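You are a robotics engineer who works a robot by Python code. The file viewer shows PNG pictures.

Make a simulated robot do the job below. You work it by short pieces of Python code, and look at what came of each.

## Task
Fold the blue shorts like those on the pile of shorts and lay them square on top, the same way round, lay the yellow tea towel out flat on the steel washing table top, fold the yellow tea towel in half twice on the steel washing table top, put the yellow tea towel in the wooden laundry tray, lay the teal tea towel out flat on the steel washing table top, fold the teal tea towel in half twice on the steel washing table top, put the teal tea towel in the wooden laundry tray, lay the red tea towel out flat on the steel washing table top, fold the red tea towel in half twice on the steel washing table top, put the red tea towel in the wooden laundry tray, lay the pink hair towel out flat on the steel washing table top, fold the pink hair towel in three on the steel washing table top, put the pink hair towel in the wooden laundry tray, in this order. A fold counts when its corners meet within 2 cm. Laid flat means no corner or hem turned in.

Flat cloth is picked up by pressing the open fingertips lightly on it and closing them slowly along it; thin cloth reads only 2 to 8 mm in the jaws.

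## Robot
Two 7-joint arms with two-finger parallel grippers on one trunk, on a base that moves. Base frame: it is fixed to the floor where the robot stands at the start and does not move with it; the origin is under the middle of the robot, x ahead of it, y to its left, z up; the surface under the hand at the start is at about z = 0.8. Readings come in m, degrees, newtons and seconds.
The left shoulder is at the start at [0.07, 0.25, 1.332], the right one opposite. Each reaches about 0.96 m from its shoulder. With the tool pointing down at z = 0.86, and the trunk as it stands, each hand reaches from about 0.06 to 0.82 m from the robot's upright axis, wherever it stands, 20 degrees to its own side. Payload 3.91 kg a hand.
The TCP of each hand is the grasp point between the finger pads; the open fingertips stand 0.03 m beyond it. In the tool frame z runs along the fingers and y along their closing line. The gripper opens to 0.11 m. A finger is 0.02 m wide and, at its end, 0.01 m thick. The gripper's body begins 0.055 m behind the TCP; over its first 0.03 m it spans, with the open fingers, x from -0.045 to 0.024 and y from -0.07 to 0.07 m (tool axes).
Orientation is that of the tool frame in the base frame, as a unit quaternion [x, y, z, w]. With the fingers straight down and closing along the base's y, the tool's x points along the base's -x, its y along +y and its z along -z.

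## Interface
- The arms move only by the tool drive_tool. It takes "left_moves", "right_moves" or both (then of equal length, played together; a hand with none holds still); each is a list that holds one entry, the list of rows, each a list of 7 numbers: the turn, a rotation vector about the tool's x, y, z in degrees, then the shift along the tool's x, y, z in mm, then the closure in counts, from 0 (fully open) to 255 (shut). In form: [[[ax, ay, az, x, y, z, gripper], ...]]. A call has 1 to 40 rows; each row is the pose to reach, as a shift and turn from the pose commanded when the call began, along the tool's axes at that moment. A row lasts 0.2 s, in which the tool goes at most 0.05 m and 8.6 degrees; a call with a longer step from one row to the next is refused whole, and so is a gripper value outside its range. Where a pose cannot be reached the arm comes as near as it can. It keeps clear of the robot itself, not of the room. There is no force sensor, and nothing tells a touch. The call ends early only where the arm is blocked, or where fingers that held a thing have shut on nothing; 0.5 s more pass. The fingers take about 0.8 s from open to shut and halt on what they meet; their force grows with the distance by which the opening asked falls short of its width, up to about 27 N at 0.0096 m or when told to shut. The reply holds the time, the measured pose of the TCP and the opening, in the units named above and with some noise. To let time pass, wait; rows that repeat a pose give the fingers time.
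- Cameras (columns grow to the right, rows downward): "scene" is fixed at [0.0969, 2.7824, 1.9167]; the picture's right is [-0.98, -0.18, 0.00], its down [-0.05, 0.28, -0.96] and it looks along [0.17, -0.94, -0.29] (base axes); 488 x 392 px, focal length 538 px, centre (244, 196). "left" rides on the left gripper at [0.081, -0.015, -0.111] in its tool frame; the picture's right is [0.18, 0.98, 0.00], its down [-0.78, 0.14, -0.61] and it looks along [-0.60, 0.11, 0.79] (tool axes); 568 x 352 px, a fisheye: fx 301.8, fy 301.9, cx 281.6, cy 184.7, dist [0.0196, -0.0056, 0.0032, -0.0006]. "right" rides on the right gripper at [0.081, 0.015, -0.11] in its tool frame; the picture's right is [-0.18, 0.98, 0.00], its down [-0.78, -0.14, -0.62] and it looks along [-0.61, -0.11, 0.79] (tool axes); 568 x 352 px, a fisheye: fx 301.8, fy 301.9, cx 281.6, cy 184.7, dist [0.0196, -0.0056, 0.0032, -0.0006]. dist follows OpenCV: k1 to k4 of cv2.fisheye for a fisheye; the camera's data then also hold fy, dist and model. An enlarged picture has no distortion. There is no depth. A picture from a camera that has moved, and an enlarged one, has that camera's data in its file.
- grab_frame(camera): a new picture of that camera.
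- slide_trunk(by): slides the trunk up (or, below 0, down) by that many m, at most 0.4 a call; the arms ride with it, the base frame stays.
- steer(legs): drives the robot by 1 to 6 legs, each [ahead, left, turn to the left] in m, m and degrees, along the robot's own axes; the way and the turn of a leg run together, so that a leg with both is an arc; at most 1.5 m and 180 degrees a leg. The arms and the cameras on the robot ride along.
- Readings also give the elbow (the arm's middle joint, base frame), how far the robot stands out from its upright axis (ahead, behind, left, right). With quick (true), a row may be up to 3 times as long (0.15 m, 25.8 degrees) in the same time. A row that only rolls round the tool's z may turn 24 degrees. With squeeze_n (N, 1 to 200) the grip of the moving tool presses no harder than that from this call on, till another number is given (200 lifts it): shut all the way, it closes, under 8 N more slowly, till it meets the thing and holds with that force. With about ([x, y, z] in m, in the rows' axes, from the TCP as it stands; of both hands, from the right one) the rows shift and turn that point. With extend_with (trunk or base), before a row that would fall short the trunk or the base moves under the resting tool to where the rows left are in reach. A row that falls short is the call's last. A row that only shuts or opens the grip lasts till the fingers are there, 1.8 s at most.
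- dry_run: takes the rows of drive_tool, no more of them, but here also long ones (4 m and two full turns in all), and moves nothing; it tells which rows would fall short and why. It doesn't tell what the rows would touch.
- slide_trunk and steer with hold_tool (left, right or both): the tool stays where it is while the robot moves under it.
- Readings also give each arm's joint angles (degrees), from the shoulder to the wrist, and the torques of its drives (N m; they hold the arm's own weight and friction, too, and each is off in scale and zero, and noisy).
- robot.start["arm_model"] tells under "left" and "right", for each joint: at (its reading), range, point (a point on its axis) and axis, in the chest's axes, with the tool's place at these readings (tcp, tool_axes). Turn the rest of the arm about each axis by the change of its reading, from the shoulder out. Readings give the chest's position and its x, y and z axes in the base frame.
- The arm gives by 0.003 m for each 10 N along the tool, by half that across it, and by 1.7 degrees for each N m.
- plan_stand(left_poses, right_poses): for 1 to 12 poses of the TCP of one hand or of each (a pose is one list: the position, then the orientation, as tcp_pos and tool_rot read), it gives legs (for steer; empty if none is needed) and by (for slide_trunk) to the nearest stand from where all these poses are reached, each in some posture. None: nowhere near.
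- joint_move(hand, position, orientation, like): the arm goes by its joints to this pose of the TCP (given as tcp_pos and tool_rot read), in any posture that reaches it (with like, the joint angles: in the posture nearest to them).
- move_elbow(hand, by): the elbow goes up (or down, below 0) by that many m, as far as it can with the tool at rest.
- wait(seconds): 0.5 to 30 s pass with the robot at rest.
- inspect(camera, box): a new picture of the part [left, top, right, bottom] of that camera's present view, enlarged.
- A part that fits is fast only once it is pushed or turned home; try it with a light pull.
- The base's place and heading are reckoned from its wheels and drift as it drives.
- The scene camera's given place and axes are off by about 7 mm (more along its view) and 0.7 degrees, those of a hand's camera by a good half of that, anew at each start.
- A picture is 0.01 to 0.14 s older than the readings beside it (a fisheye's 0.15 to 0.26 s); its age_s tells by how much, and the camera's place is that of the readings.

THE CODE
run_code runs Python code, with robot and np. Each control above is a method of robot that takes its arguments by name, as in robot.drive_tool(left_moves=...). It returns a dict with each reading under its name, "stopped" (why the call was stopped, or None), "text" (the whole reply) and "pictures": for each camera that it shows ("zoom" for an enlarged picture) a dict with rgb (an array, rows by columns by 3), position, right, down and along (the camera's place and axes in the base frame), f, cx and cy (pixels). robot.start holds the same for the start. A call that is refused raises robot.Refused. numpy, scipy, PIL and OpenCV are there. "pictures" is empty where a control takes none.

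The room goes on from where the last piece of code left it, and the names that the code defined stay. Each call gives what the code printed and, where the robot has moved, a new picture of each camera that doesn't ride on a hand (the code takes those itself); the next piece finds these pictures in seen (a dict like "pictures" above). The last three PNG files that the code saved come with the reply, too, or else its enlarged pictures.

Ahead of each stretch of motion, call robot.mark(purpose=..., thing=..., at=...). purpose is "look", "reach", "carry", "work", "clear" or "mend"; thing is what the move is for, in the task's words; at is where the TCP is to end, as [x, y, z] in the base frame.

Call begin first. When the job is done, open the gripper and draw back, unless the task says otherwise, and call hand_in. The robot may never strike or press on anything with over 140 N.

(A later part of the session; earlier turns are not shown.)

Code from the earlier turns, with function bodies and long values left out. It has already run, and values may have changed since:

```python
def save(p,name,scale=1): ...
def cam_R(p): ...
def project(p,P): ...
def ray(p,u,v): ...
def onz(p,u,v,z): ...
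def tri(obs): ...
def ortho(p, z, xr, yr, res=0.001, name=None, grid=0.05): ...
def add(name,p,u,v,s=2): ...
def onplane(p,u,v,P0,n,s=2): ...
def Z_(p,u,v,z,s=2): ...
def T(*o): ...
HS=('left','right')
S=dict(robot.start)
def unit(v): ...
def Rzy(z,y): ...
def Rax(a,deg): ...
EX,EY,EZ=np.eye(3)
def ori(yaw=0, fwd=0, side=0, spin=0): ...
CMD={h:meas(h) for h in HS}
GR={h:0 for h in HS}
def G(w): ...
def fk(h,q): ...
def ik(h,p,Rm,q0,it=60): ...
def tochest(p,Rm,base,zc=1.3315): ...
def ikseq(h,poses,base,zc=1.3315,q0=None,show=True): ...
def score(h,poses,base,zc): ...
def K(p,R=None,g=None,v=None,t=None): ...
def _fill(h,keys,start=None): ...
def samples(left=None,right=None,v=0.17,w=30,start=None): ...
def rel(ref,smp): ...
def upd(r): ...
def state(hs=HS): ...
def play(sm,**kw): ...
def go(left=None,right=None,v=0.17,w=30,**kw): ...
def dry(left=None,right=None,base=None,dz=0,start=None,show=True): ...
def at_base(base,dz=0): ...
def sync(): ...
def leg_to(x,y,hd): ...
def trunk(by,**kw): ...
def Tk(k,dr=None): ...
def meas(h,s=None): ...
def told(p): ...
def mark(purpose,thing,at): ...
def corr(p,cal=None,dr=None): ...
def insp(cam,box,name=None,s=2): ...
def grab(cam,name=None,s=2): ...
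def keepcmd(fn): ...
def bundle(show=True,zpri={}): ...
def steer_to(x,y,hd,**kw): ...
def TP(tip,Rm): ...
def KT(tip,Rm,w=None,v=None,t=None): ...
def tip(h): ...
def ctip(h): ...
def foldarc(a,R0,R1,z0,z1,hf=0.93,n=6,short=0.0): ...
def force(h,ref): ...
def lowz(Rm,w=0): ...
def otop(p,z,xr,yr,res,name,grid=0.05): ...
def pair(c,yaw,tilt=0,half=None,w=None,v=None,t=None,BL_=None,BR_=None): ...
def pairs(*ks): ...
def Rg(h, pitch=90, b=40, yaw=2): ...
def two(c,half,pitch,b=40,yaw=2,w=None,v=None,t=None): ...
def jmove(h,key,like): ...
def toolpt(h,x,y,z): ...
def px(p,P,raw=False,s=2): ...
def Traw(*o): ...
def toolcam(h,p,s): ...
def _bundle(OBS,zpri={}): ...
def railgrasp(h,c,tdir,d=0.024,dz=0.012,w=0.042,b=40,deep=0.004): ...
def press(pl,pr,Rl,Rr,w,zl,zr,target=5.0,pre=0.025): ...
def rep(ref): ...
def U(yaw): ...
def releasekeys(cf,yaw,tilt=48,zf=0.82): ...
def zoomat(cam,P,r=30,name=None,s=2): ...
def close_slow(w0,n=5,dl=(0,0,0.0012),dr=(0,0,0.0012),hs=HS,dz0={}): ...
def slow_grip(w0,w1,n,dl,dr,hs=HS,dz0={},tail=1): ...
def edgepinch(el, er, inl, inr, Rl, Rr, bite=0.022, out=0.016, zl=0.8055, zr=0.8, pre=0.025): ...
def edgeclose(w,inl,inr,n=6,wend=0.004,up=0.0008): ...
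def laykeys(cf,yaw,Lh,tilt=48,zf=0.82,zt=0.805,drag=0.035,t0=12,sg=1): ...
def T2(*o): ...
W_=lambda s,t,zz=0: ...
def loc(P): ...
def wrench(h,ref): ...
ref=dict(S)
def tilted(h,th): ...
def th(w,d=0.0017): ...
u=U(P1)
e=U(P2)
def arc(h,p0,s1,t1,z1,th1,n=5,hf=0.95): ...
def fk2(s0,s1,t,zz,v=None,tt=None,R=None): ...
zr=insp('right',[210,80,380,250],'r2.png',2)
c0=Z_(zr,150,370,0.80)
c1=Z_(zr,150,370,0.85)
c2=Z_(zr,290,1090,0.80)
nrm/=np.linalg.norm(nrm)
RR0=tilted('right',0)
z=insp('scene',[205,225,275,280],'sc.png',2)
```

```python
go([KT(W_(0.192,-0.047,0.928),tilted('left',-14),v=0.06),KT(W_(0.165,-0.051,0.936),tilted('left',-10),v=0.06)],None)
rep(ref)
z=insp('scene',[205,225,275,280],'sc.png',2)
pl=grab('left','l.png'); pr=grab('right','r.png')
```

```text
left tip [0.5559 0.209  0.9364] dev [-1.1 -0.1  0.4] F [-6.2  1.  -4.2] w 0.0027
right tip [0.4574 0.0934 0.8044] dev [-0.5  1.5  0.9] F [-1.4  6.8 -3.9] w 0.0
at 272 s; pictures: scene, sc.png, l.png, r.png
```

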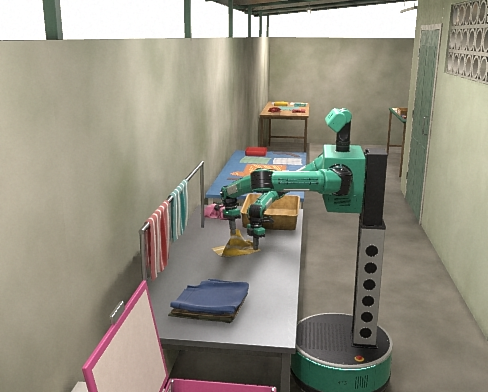

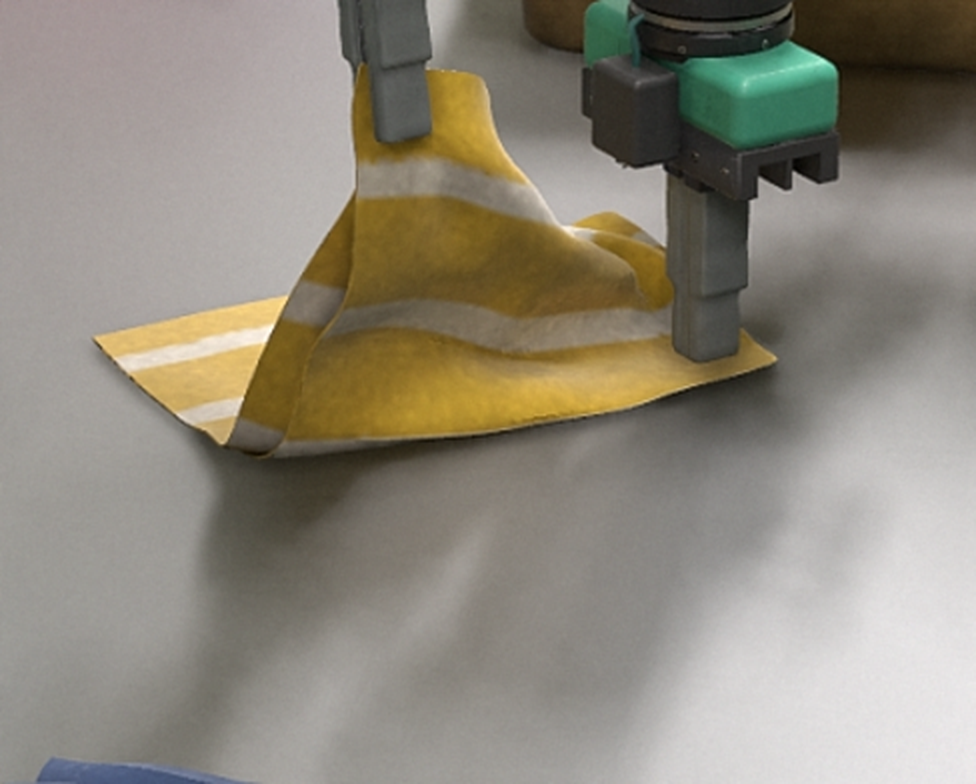

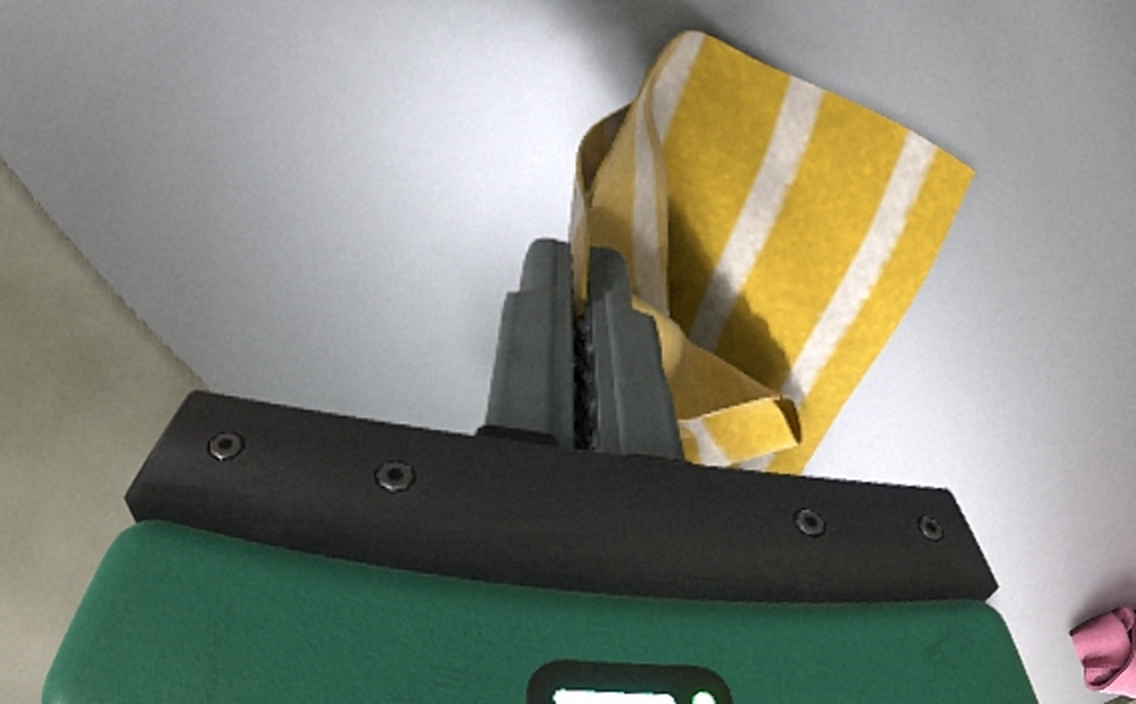

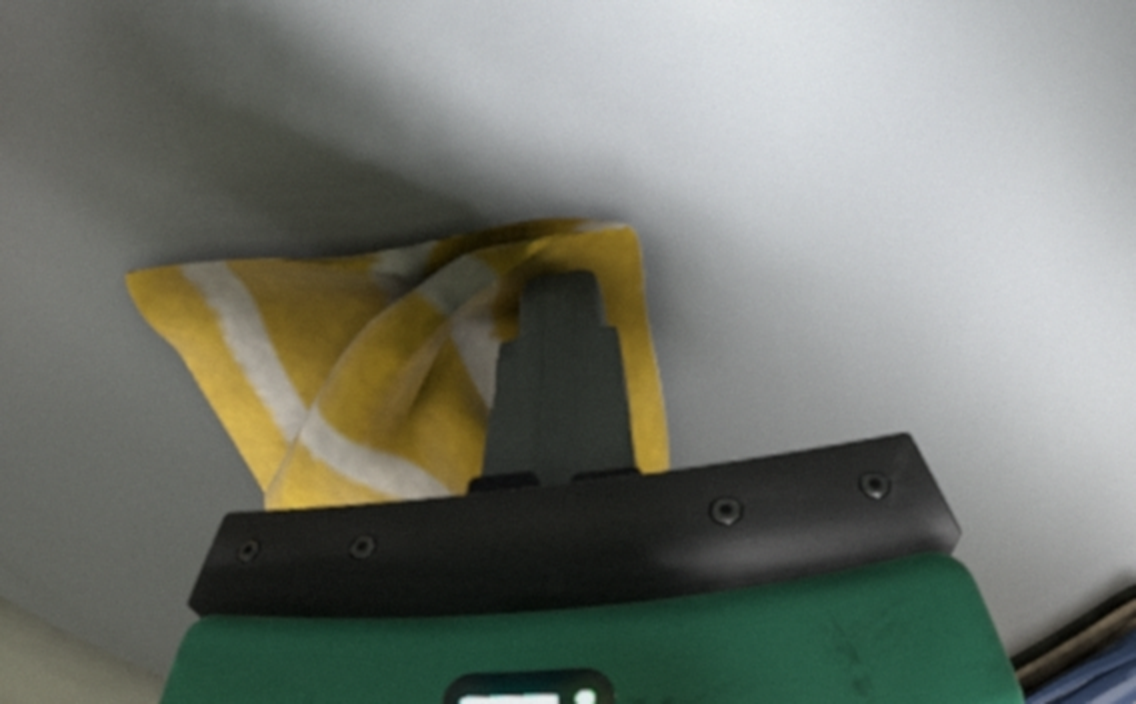

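```python
go([KT(W_(0.165,-0.047,0.912),tilted('left',-18),v=0.06),KT(W_(0.205,-0.043,0.897),tilted('left',-24),v=0.07),KT(W_(0.25,-0.040,0.868),tilted('left',-28),v=0.07)],None)
rep(ref)
z=insp('scene',[205,225,275,280],'sc.png',2)
pl=grab('left','l.png'); pr=grab('right','r.png')
```

```text
left tip [0.6211 0.1518 0.8677] dev [-0.7 -0.9 -0.3] F [-6.8 -0.7 -9.7] w 0.0027
right tip [0.4575 0.092  0.8048] dev [-0.4  0.1  1.3] F [-1.2  7.2 -3.9] w 0.0
at 275 s; pictures: scene, sc.png, l.png, r.png
```

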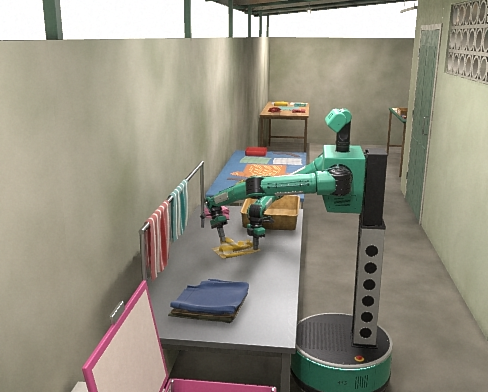

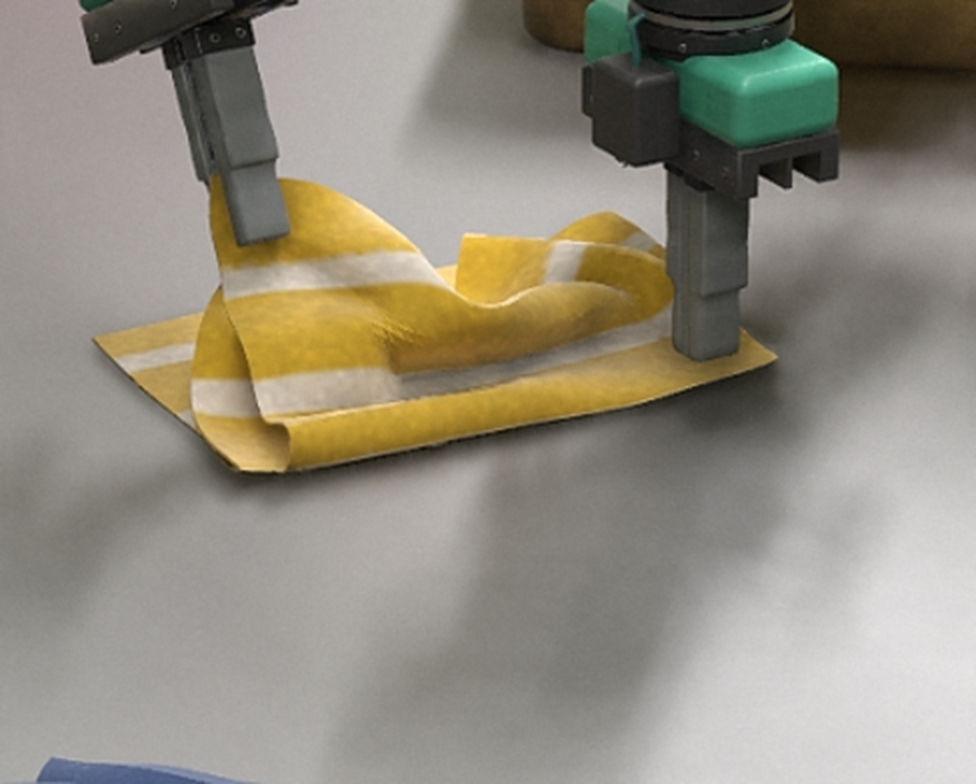

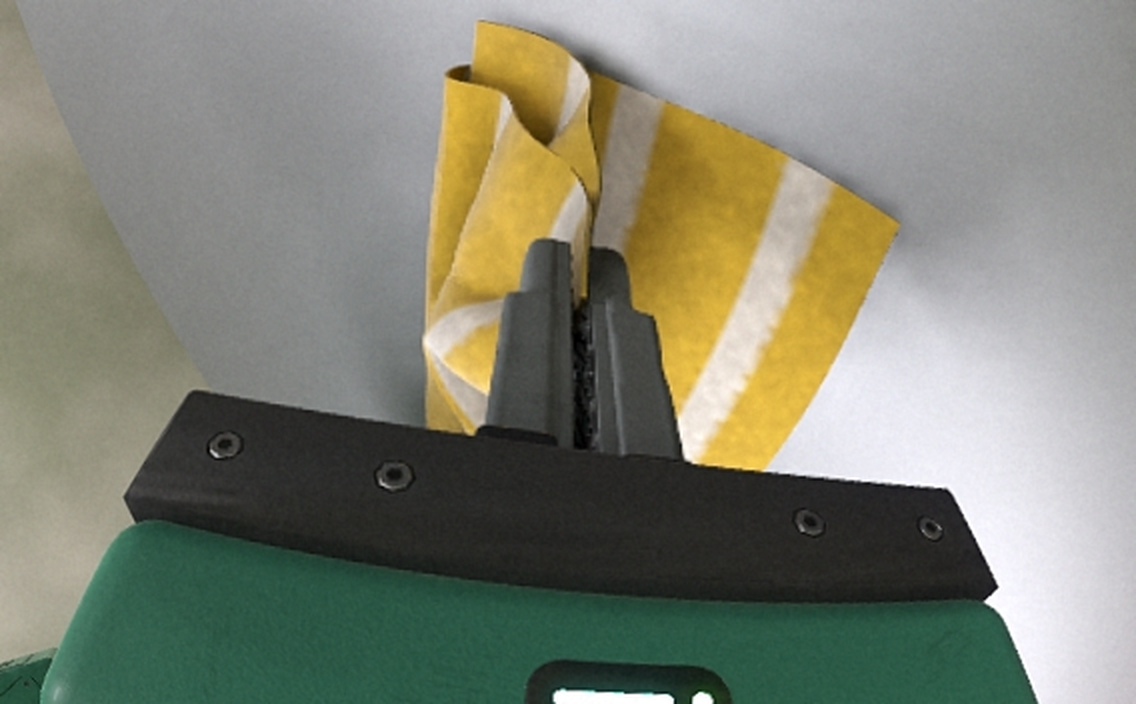

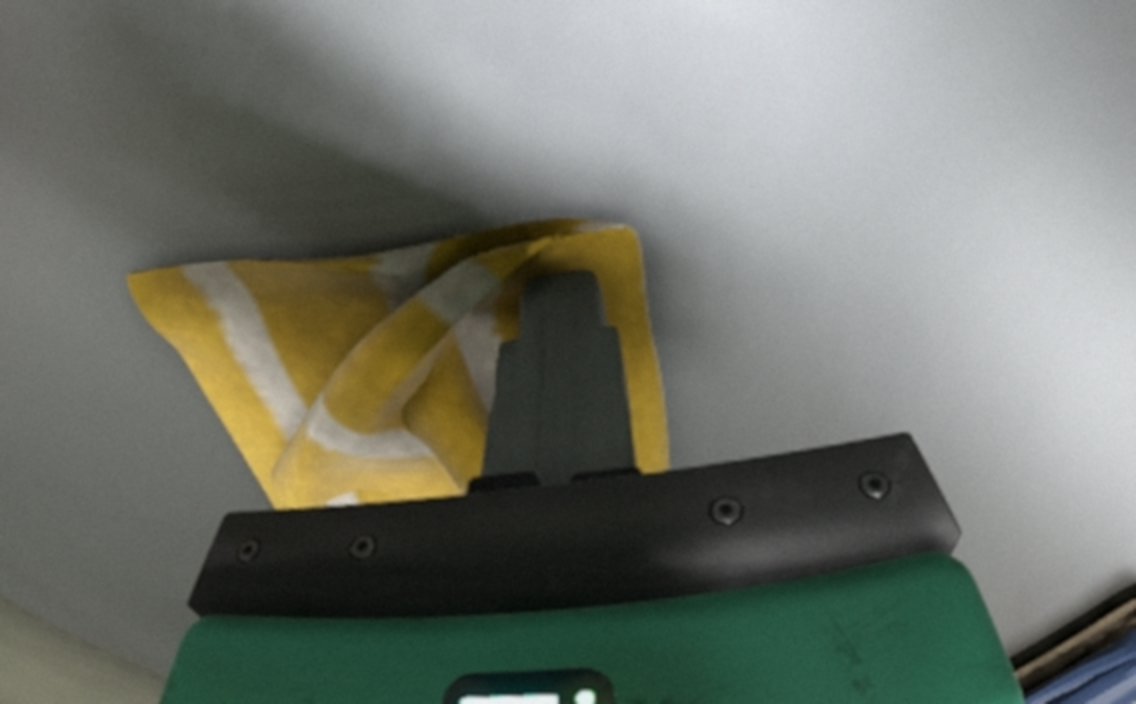

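```python
P=Z_(pl,899,224,0.808); print('TR',loc(P))
go([KT(W_(0.278,-0.037,0.846),tilted('left',-30),v=0.06),KT(W_(0.295,-0.037,0.829),tilted('left',-32),v=0.05)],None)
rep(ref)
z=insp('scene',[205,225,275,280],'sc.png',2)
pl=grab('left','l.png'); pr=grab('right','r.png')
```

```text
TR [ 0.3268 -0.0125  0.808 ]
left tip [0.654  0.1212 0.8314] dev [0.1 0.3 2.6] F [ -6.5   0.7 -11.7] w 0.0027
right tip [0.4576 0.0913 0.8048] dev [-0.4 -0.6  1.3] F [-0.2  7.2 -5. ] w 0.0
at 277 s; pictures: scene, sc.png, l.png, r.png
```

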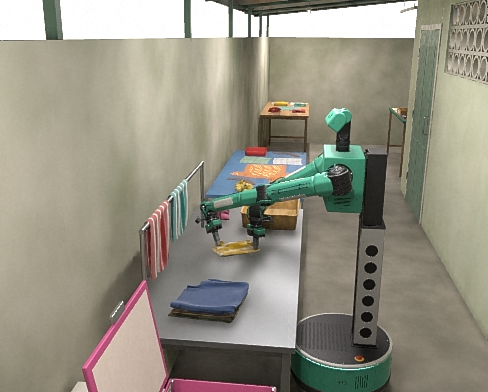

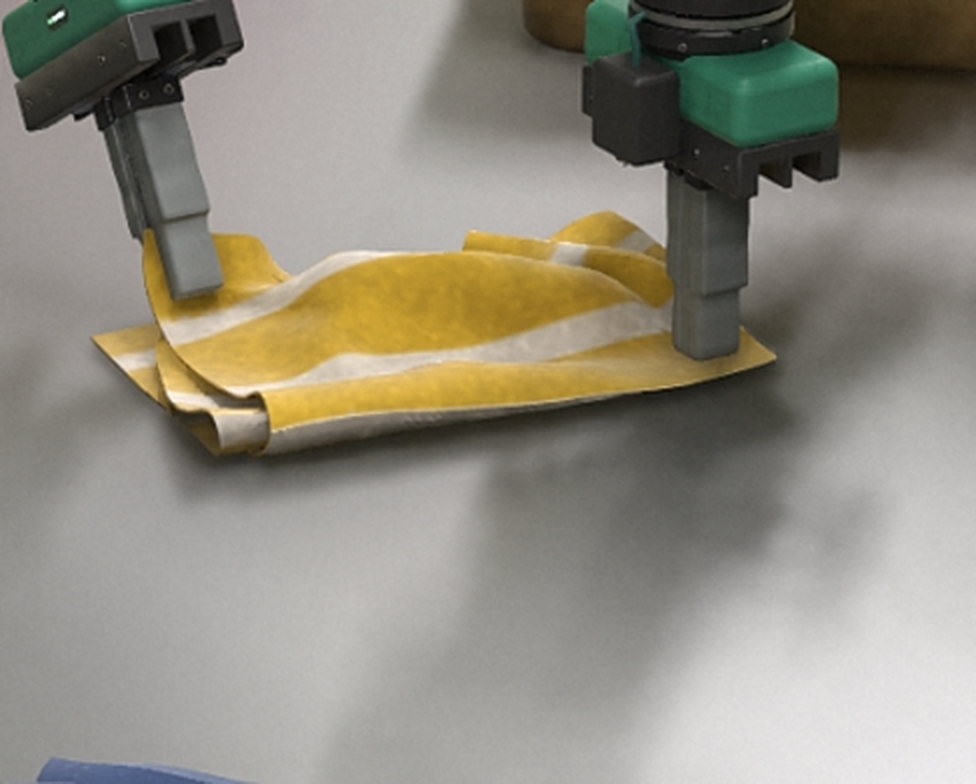

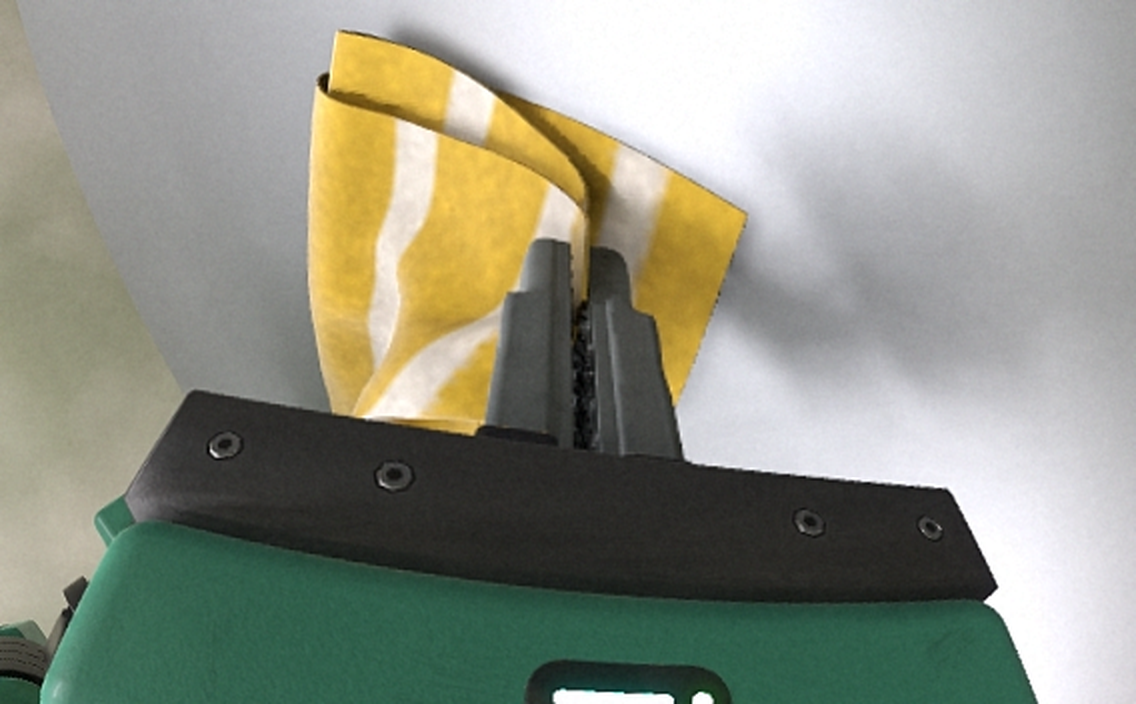

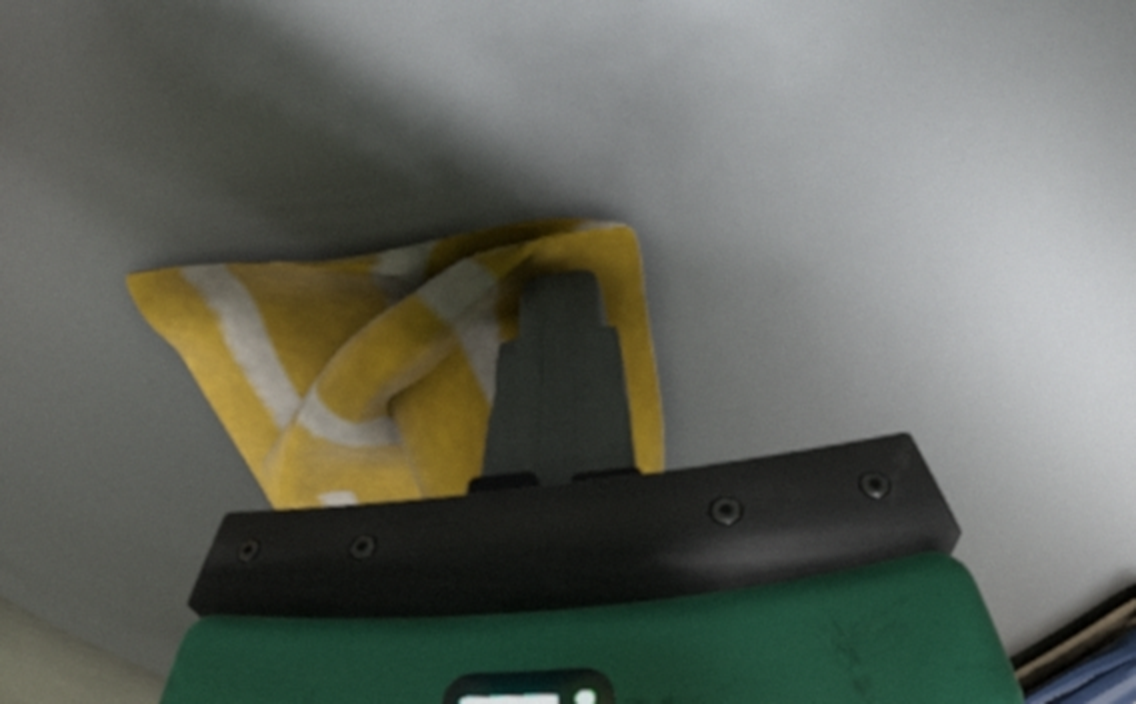

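```python
mark('mend','yellow tea towel',W_(0.25,-0.19,0.90))
go(None,[KT(W_(0.188,-0.203,0.825),RR0,v=0.07),KT(W_(0.245,-0.185,0.875),RR0,0.04,v=0.1)])
z=insp('scene',[205,225,275,280],'sc.png',2)
pr=grab('right','r.png'); zr=insp('right',[170,40,400,250],'r2.png',2)
```

```text
at 278 s; pictures: scene, sc.png, r.png, r2.png
```

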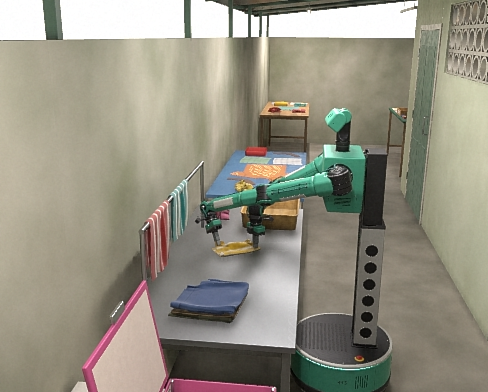

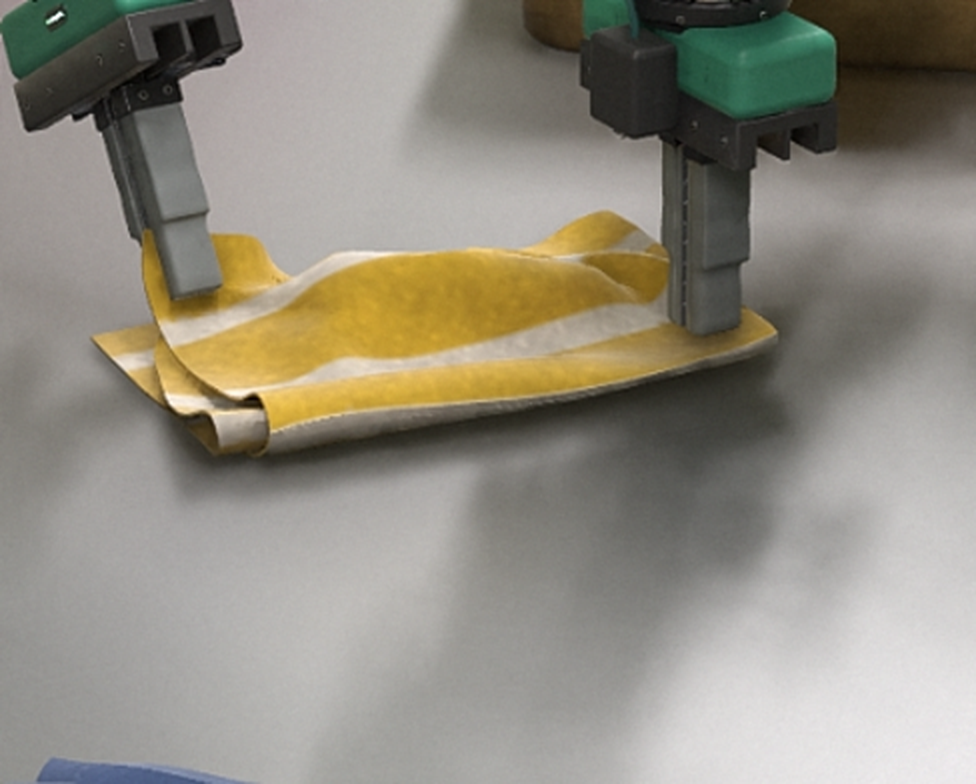

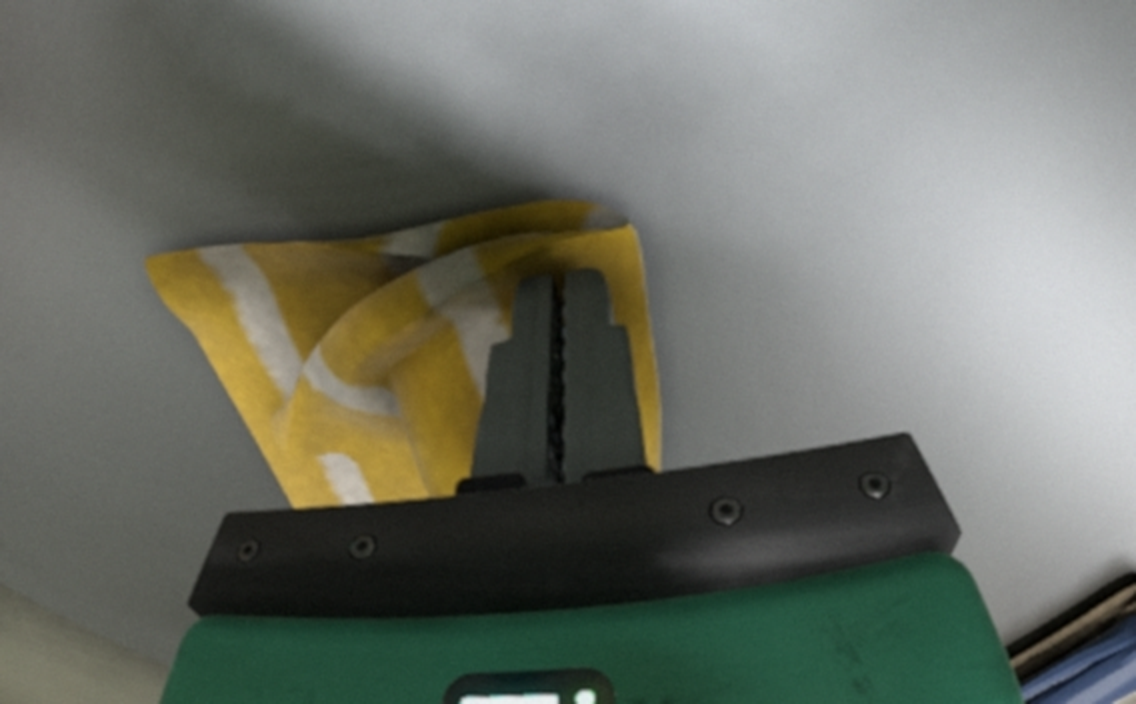

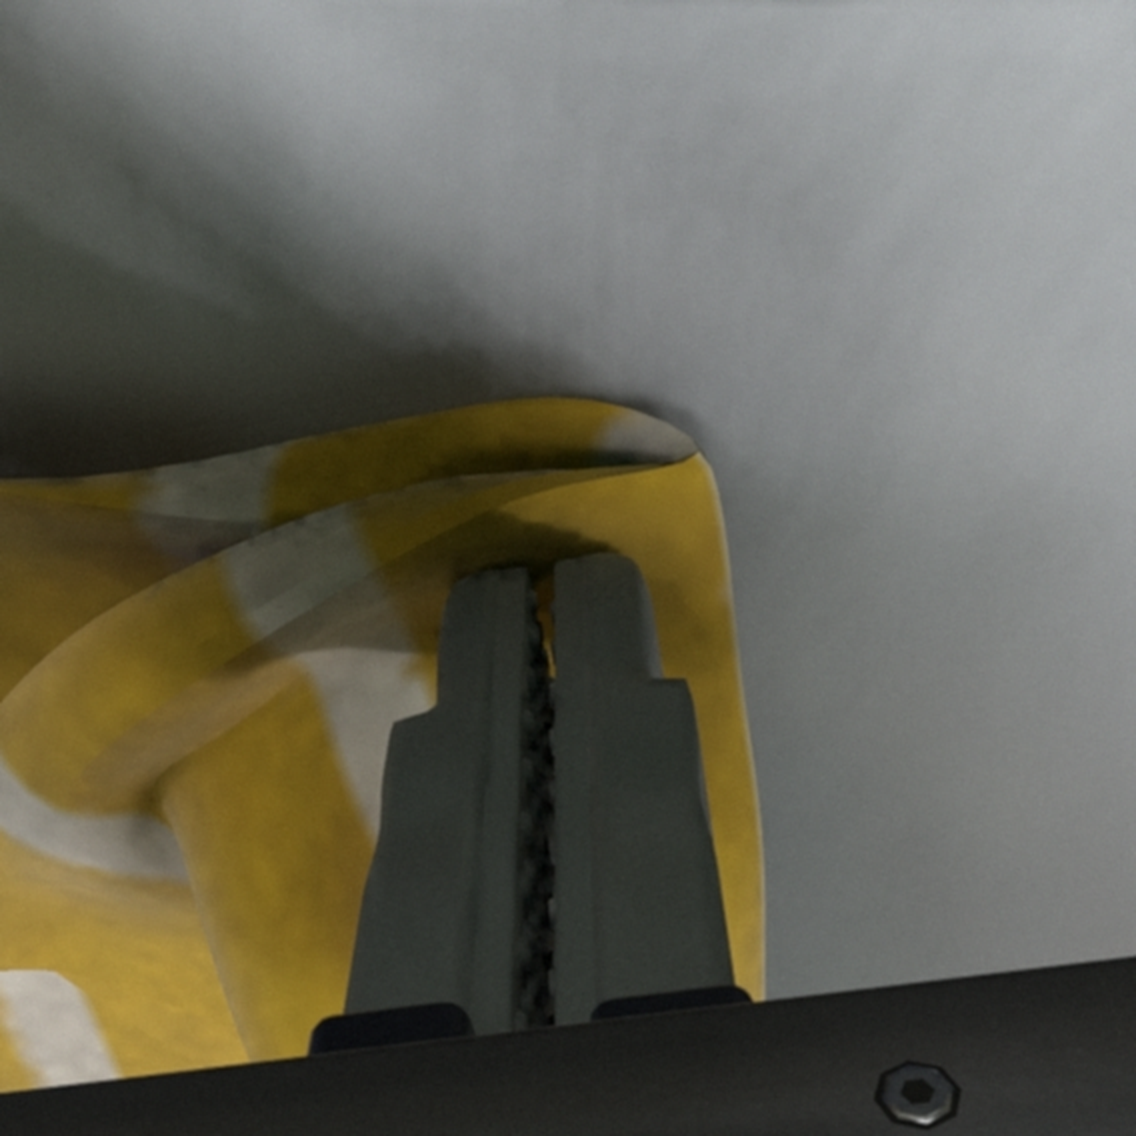

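```python
state(); print(S['text'][-900:] if 'text' in S else S.keys())
for h in HS: print(h,loc(tip(h)),loc(ctip(h)))
z3=insp('scene',[180,150,340,270],'sc.png',2)
```

```text
left p [0.6646 0.11   0.8571] dev mm [0.3 0.8 2.7] rot 0.7 w 0.0027 q [  74.  -16. -125.    9.  105.  -98. -114.] elb [0.41 0.15 1.14]
right p [0.4585 0.0914 0.8459] dev mm [-51.3  30.9 -59.1] rot 0.2 w 0.002 q [ 59.  10. -85.  91.  59. -90.  41.] elb [ 0.4  -0.28  1.05]
t 277.6 chest [-0.0174, 0.0062, 1.252] base [-0.025, 0.0061, 1.7]
ngles: [74.4, -15.6, -125.3, 9.4, 104.9, -98.5, -114.4]
left_joint torques: [31.74, -2.05, 1.96, -4.58, -0.32, -0.49, 0.15]
left_elbow: [0.4062, 0.1479, 1.1391]
right_tcp_pos: [0.4706, 0.0857, 0.8459]
right_tool_rot: [-0.352, 0.936, 0.0, 0.0]
right_grip_width: 0.002
right_joint angles: [58.7, 9.8, -84.7, 91.4, 58.9, -90.2, 40.8]
right_joint torques: [22.77, -6.38, 8.99, 4.69, -0.03, -0.03, 0.27]
right_elbow: [0.397, -0.2779, 1.0468]
right hand out of reach, approached as far as the arm can: row 2 (row 2: the arm would meet the other arm; short by 0.014 m and 0.0 degrees)
right joints allow a turn about the tool's z of: [110.0, -220.0]
trunk travel left (down, up): [-0.687, 0.253]
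robot x, y, heading: [-0.025, 0.0061, 1.7]
stands out: [0.83, 0.29, 0.32, 0.36]
chest position: [-0.0174, 0.0062, 1.252]
chest axes: [[0.9994, 0.0337, -0.0046], [-0.0337, 0.9994, 0.0003], [0.0046, -0.0001, 1.0]]
left [ 0.2948 -0.0362  0.8315] [ 0.295 -0.037  0.829]
right [ 0.1879 -0.2029  0.8159] [ 0.245 -0.185  0.875]
at 278 s; pictures: sc.png
```

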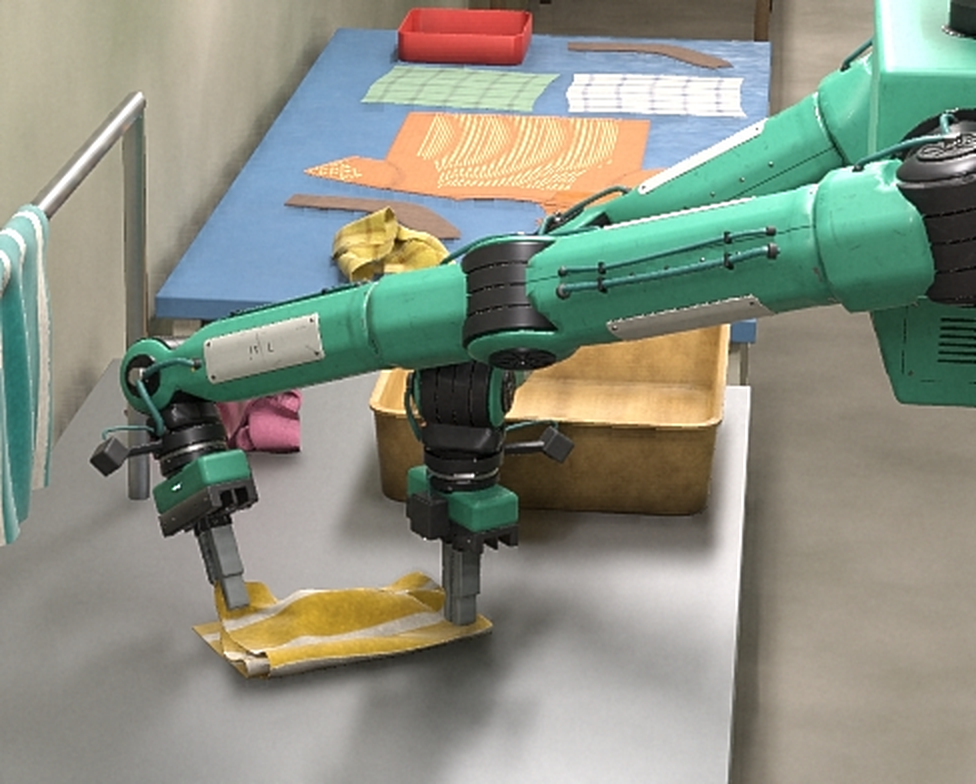

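```python
r=robot.dry_run(right_moves=[[[0,0,0,0,0,0,250]]]); print(r['text'])
CMD['right']=meas('right'); GR['right']=G(0.002)
def play(sm,**kw):
    N=len(next(iter(sm.values()))); nc=int(np.ceil(N/40)); sz=int(np.ceil(N/nc))
    for i in range(0,N,sz):
        r=robot.drive_tool(**{h+'_moves':[rel(CMD[h],s[i:i+sz])] for h,s in sm.items()},**kw); upd(r)
        for h,s in sm.items():
            CMD[h]=s[i:i+sz][-1][:2]; GR[h]=s[i:i+sz][-1][2]
        short=[l for l in r['text'].split('\n') if 'out of reach' in l]
        if r['stopped'] or short:
            print('STOPPED',r['stopped'],short)
            for h in sm: CMD[h]=meas(h)
            return False
    return True
Lk=[KT(W_(0.295,-0.037,0.833),tilted('left',-5),t=0.8)]
r=dry(Lk+[KT(W_(0.295,-0.037,0.833),tilted('left',-5))]*2,[KT(tip('right'),RR0),KT(W_(0.19,-0.203,0.835),RR0),KT(W_(0.25,-0.19,0.865),RR0,0.04)])
```

```text
every row is in reach
8 rows: every row is in reach
at 278 s; pictures: scene
```

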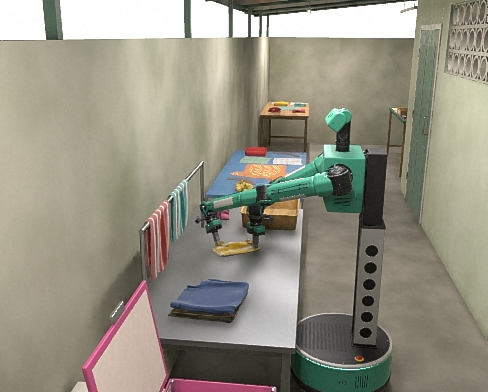

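```python
ok=go(Lk+[KT(W_(0.295,-0.037,0.833),tilted('left',-5))]*2,[KT(tip('right'),RR0),KT(W_(0.19,-0.203,0.835),RR0),KT(W_(0.25,-0.195,0.865),RR0,0.04)],v=0.1)
state()
z=insp('scene',[205,225,275,280],'sc.png',2)
pr=grab('right','r.png'); zr=insp('right',[170,40,400,250],'r2.png',2)
```

```text
left p [0.6528 0.1218 0.867 ] dev mm [-2.7  2.7  4.1] rot 0.4 w 0.0027 q [  87.   11. -118.   63.  101.  -68.  -91.] elb [0.43 0.33 1.22]
right p [0.5054 0.0504 0.8954] dev mm [-0.2  0.4  0.4] rot 0.2 w 0.0402 q [ 63.  15. -80.  92.  64. -93.  36.] elb [ 0.41 -0.31  1.08]
t 280.1 chest [-0.0175, 0.0069, 1.2522] base [-0.025, 0.0061, 1.7]
at 280 s; pictures: scene, sc.png, r.png, r2.png
```

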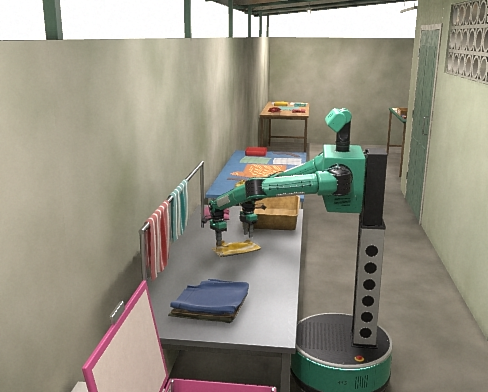

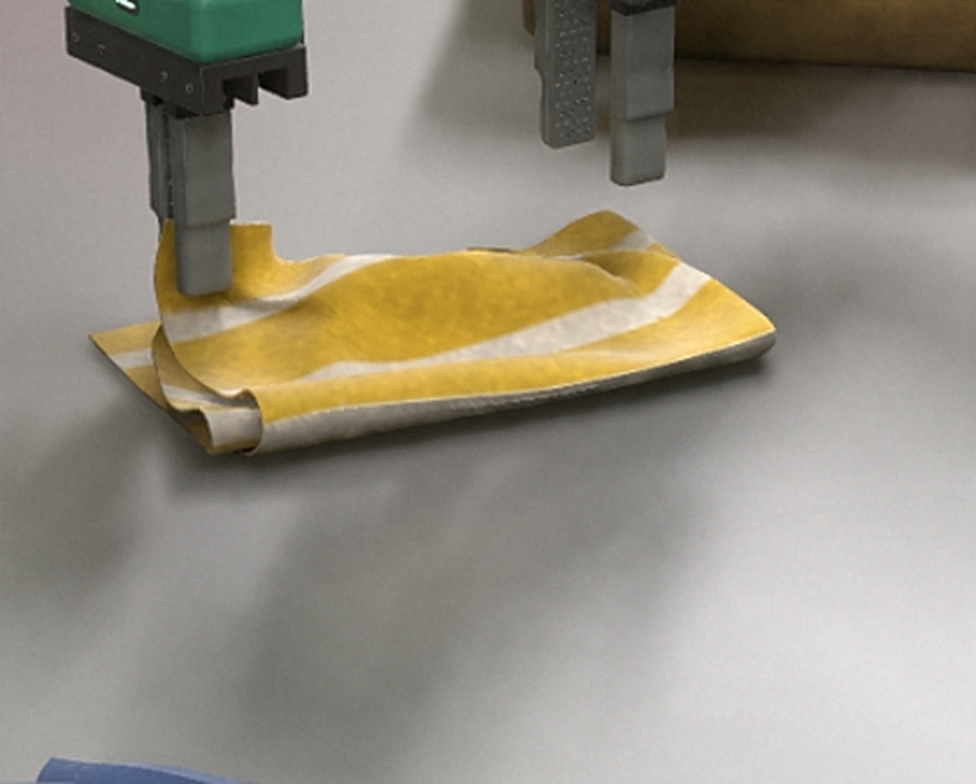

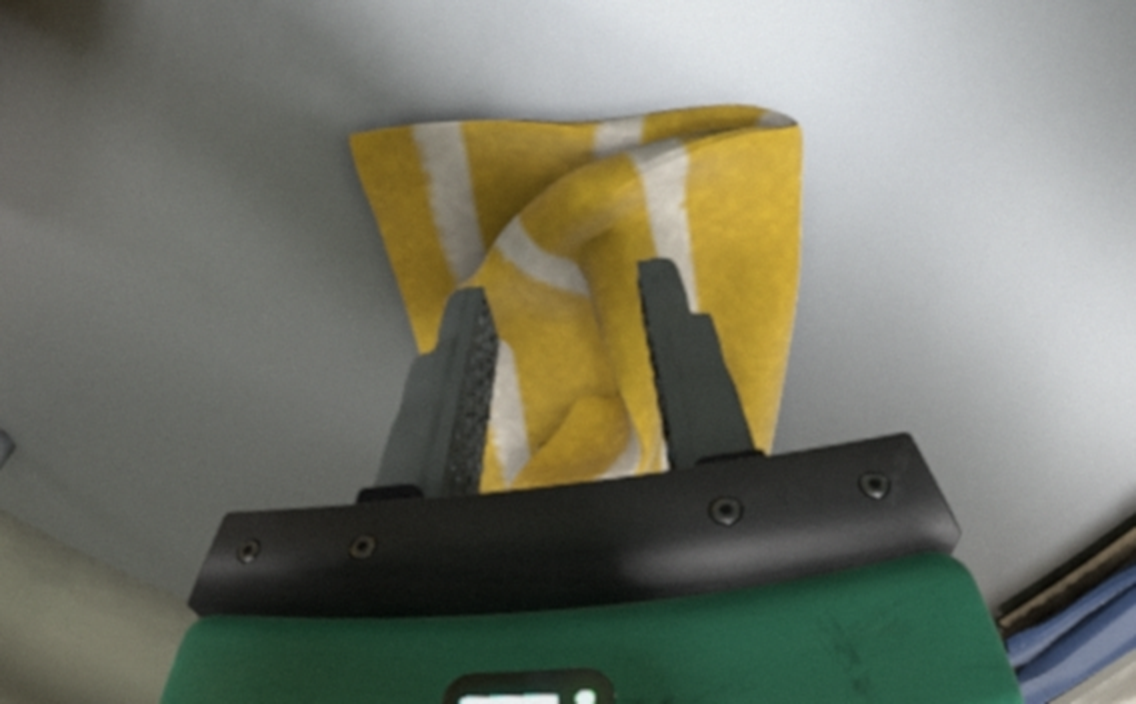

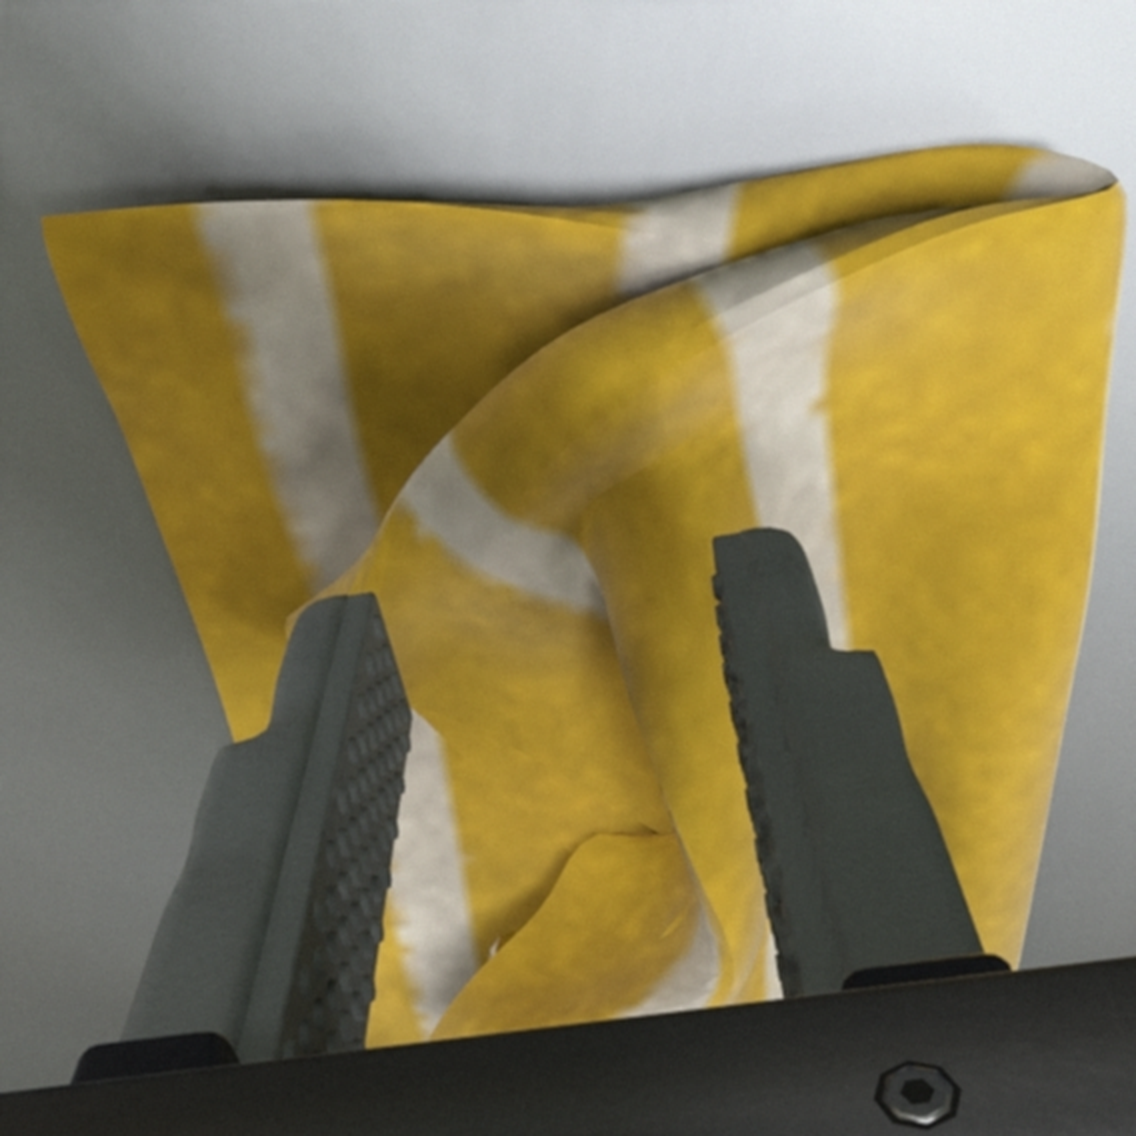

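```python
CMD['left']=meas('left')
for n,pp in dict(corner=(288,622),tube1=(400,495),tube2=(530,358),s1=(440,735),ridge=(590,520),foldR=(43,216),foldend=(1118,185),edge=(230,735)).items():
    print(n,[loc(Z_(zr,*pp,zz)) for zz in (0.805,0.815,0.825)])
print('corner',[loc(x) if i==0 else x for i,x in enumerate(T((zr,288,622),(z,470,248)))])
print('foldR',[loc(x) if i==0 else x for i,x in enumerate(T((zr,43,216),(z,608,210)))])
otop(zr,0.812,(0.42,0.66),(-0.06,0.18),0.0003,'tr.png',0.02)
```

```text
corner [array([ 0.3034, -0.1682,  0.805 ]), array([ 0.2999, -0.1738,  0.815 ]), array([ 0.2965, -0.1794,  0.825 ])]
tube1 [array([ 0.2773, -0.1887,  0.805 ]), array([ 0.2751, -0.1932,  0.815 ]), array([ 0.273 , -0.1978,  0.825 ])]
tube2 [array([ 0.2513, -0.2077,  0.805 ]), array([ 0.2504, -0.2113,  0.815 ]), array([ 0.2496, -0.2149,  0.825 ])]
s1 [array([ 0.2823, -0.1387,  0.805 ]), array([ 0.28  , -0.1458,  0.815 ]), array([ 0.2776, -0.1528,  0.825 ])]
ridge [array([ 0.2466, -0.1783,  0.805 ]), array([ 0.246 , -0.1833,  0.815 ]), array([ 0.2454, -0.1884,  0.825 ])]
foldR [array([ 0.3177, -0.2416,  0.805 ]), array([ 0.3136, -0.2436,  0.815 ]), array([ 0.3095, -0.2455,  0.825 ])]
foldend [array([ 0.1625, -0.2171,  0.805 ]), array([ 0.166 , -0.2202,  0.815 ]), array([ 0.1696, -0.2234,  0.825 ])]
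edge [array([ 0.3219, -0.1461,  0.805 ]), array([ 0.3176, -0.1527,  0.815 ]), array([ 0.3133, -0.1594,  0.825 ])]
corner [array([ 0.3044, -0.1689,  0.815 ]), [0.0056, 0.0056]]
foldR [array([ 0.3167, -0.2407,  0.8139]), [0.0034, 0.0034]]
at 280 s; pictures: tr.png
```

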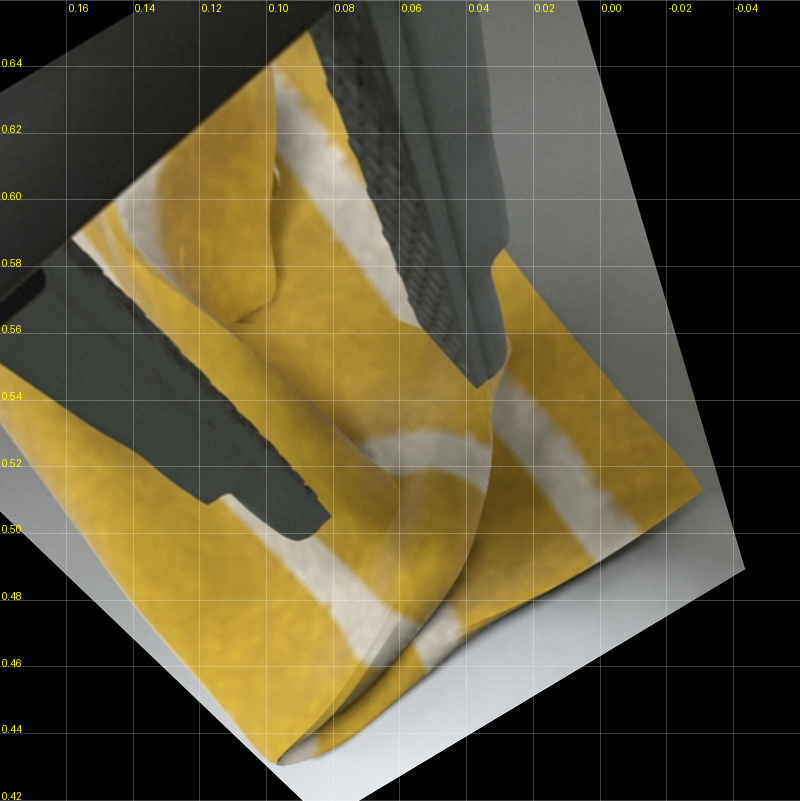

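```python
Ra=Rax(EZ,-47)@RR0; Rb=Rax(EZ,-90)@RR0
print(Ra[:,1],Ra[:,0])
pc=np.array([0.538,0.0365,0])
k1=[KT(pc+EZ*0.84,Ra,0.033),KT(pc+EZ*0.8035,Ra,v=0.05)]
k2=[KT(pc+[0,0.014,0.83],Ra),KT(W_(0.296,-0.213,0.832),Rb),KT(W_(0.296,-0.218,0.812),Rax(e,-20)@Rb)]
print((Rax(e,-20)@Rb)[:,2]@u)
r=dry(None,k1+k2)
```

```text
[0.0958 0.9954 0.    ] [-0.9954  0.0958  0.    ]
-0.3420201433256687
23 rows: every row is in reach
at 280 s; pictures: scene
```

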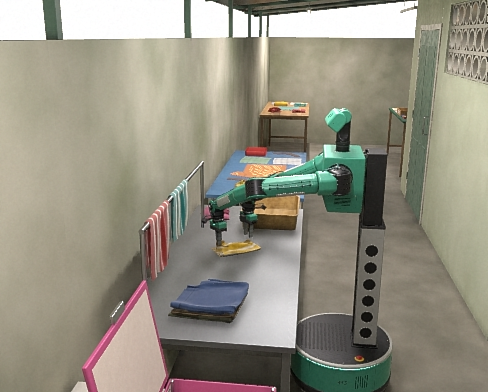

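```python
mark('mend','yellow tea towel',pc+EZ*0.834)
ref=dict(S)
ok=go(None,k1,w=40); rep(ref)
zr=insp('right',[190,60,380,250],'r2.png',2)
z=insp('scene',[205,225,275,280],'sc.png',2)
```

```text
left tip [0.6512 0.1235 0.8371] dev [ 0.  -0.1  0. ] F [-0.3  1.1  0.7] w 0.0027
right tip [0.5373 0.0369 0.8039] dev [-0.7  0.4  0.4] F [ 1.6  0.9 -0.2] w 0.0335
at 283 s; pictures: scene, r2.png, sc.png
```

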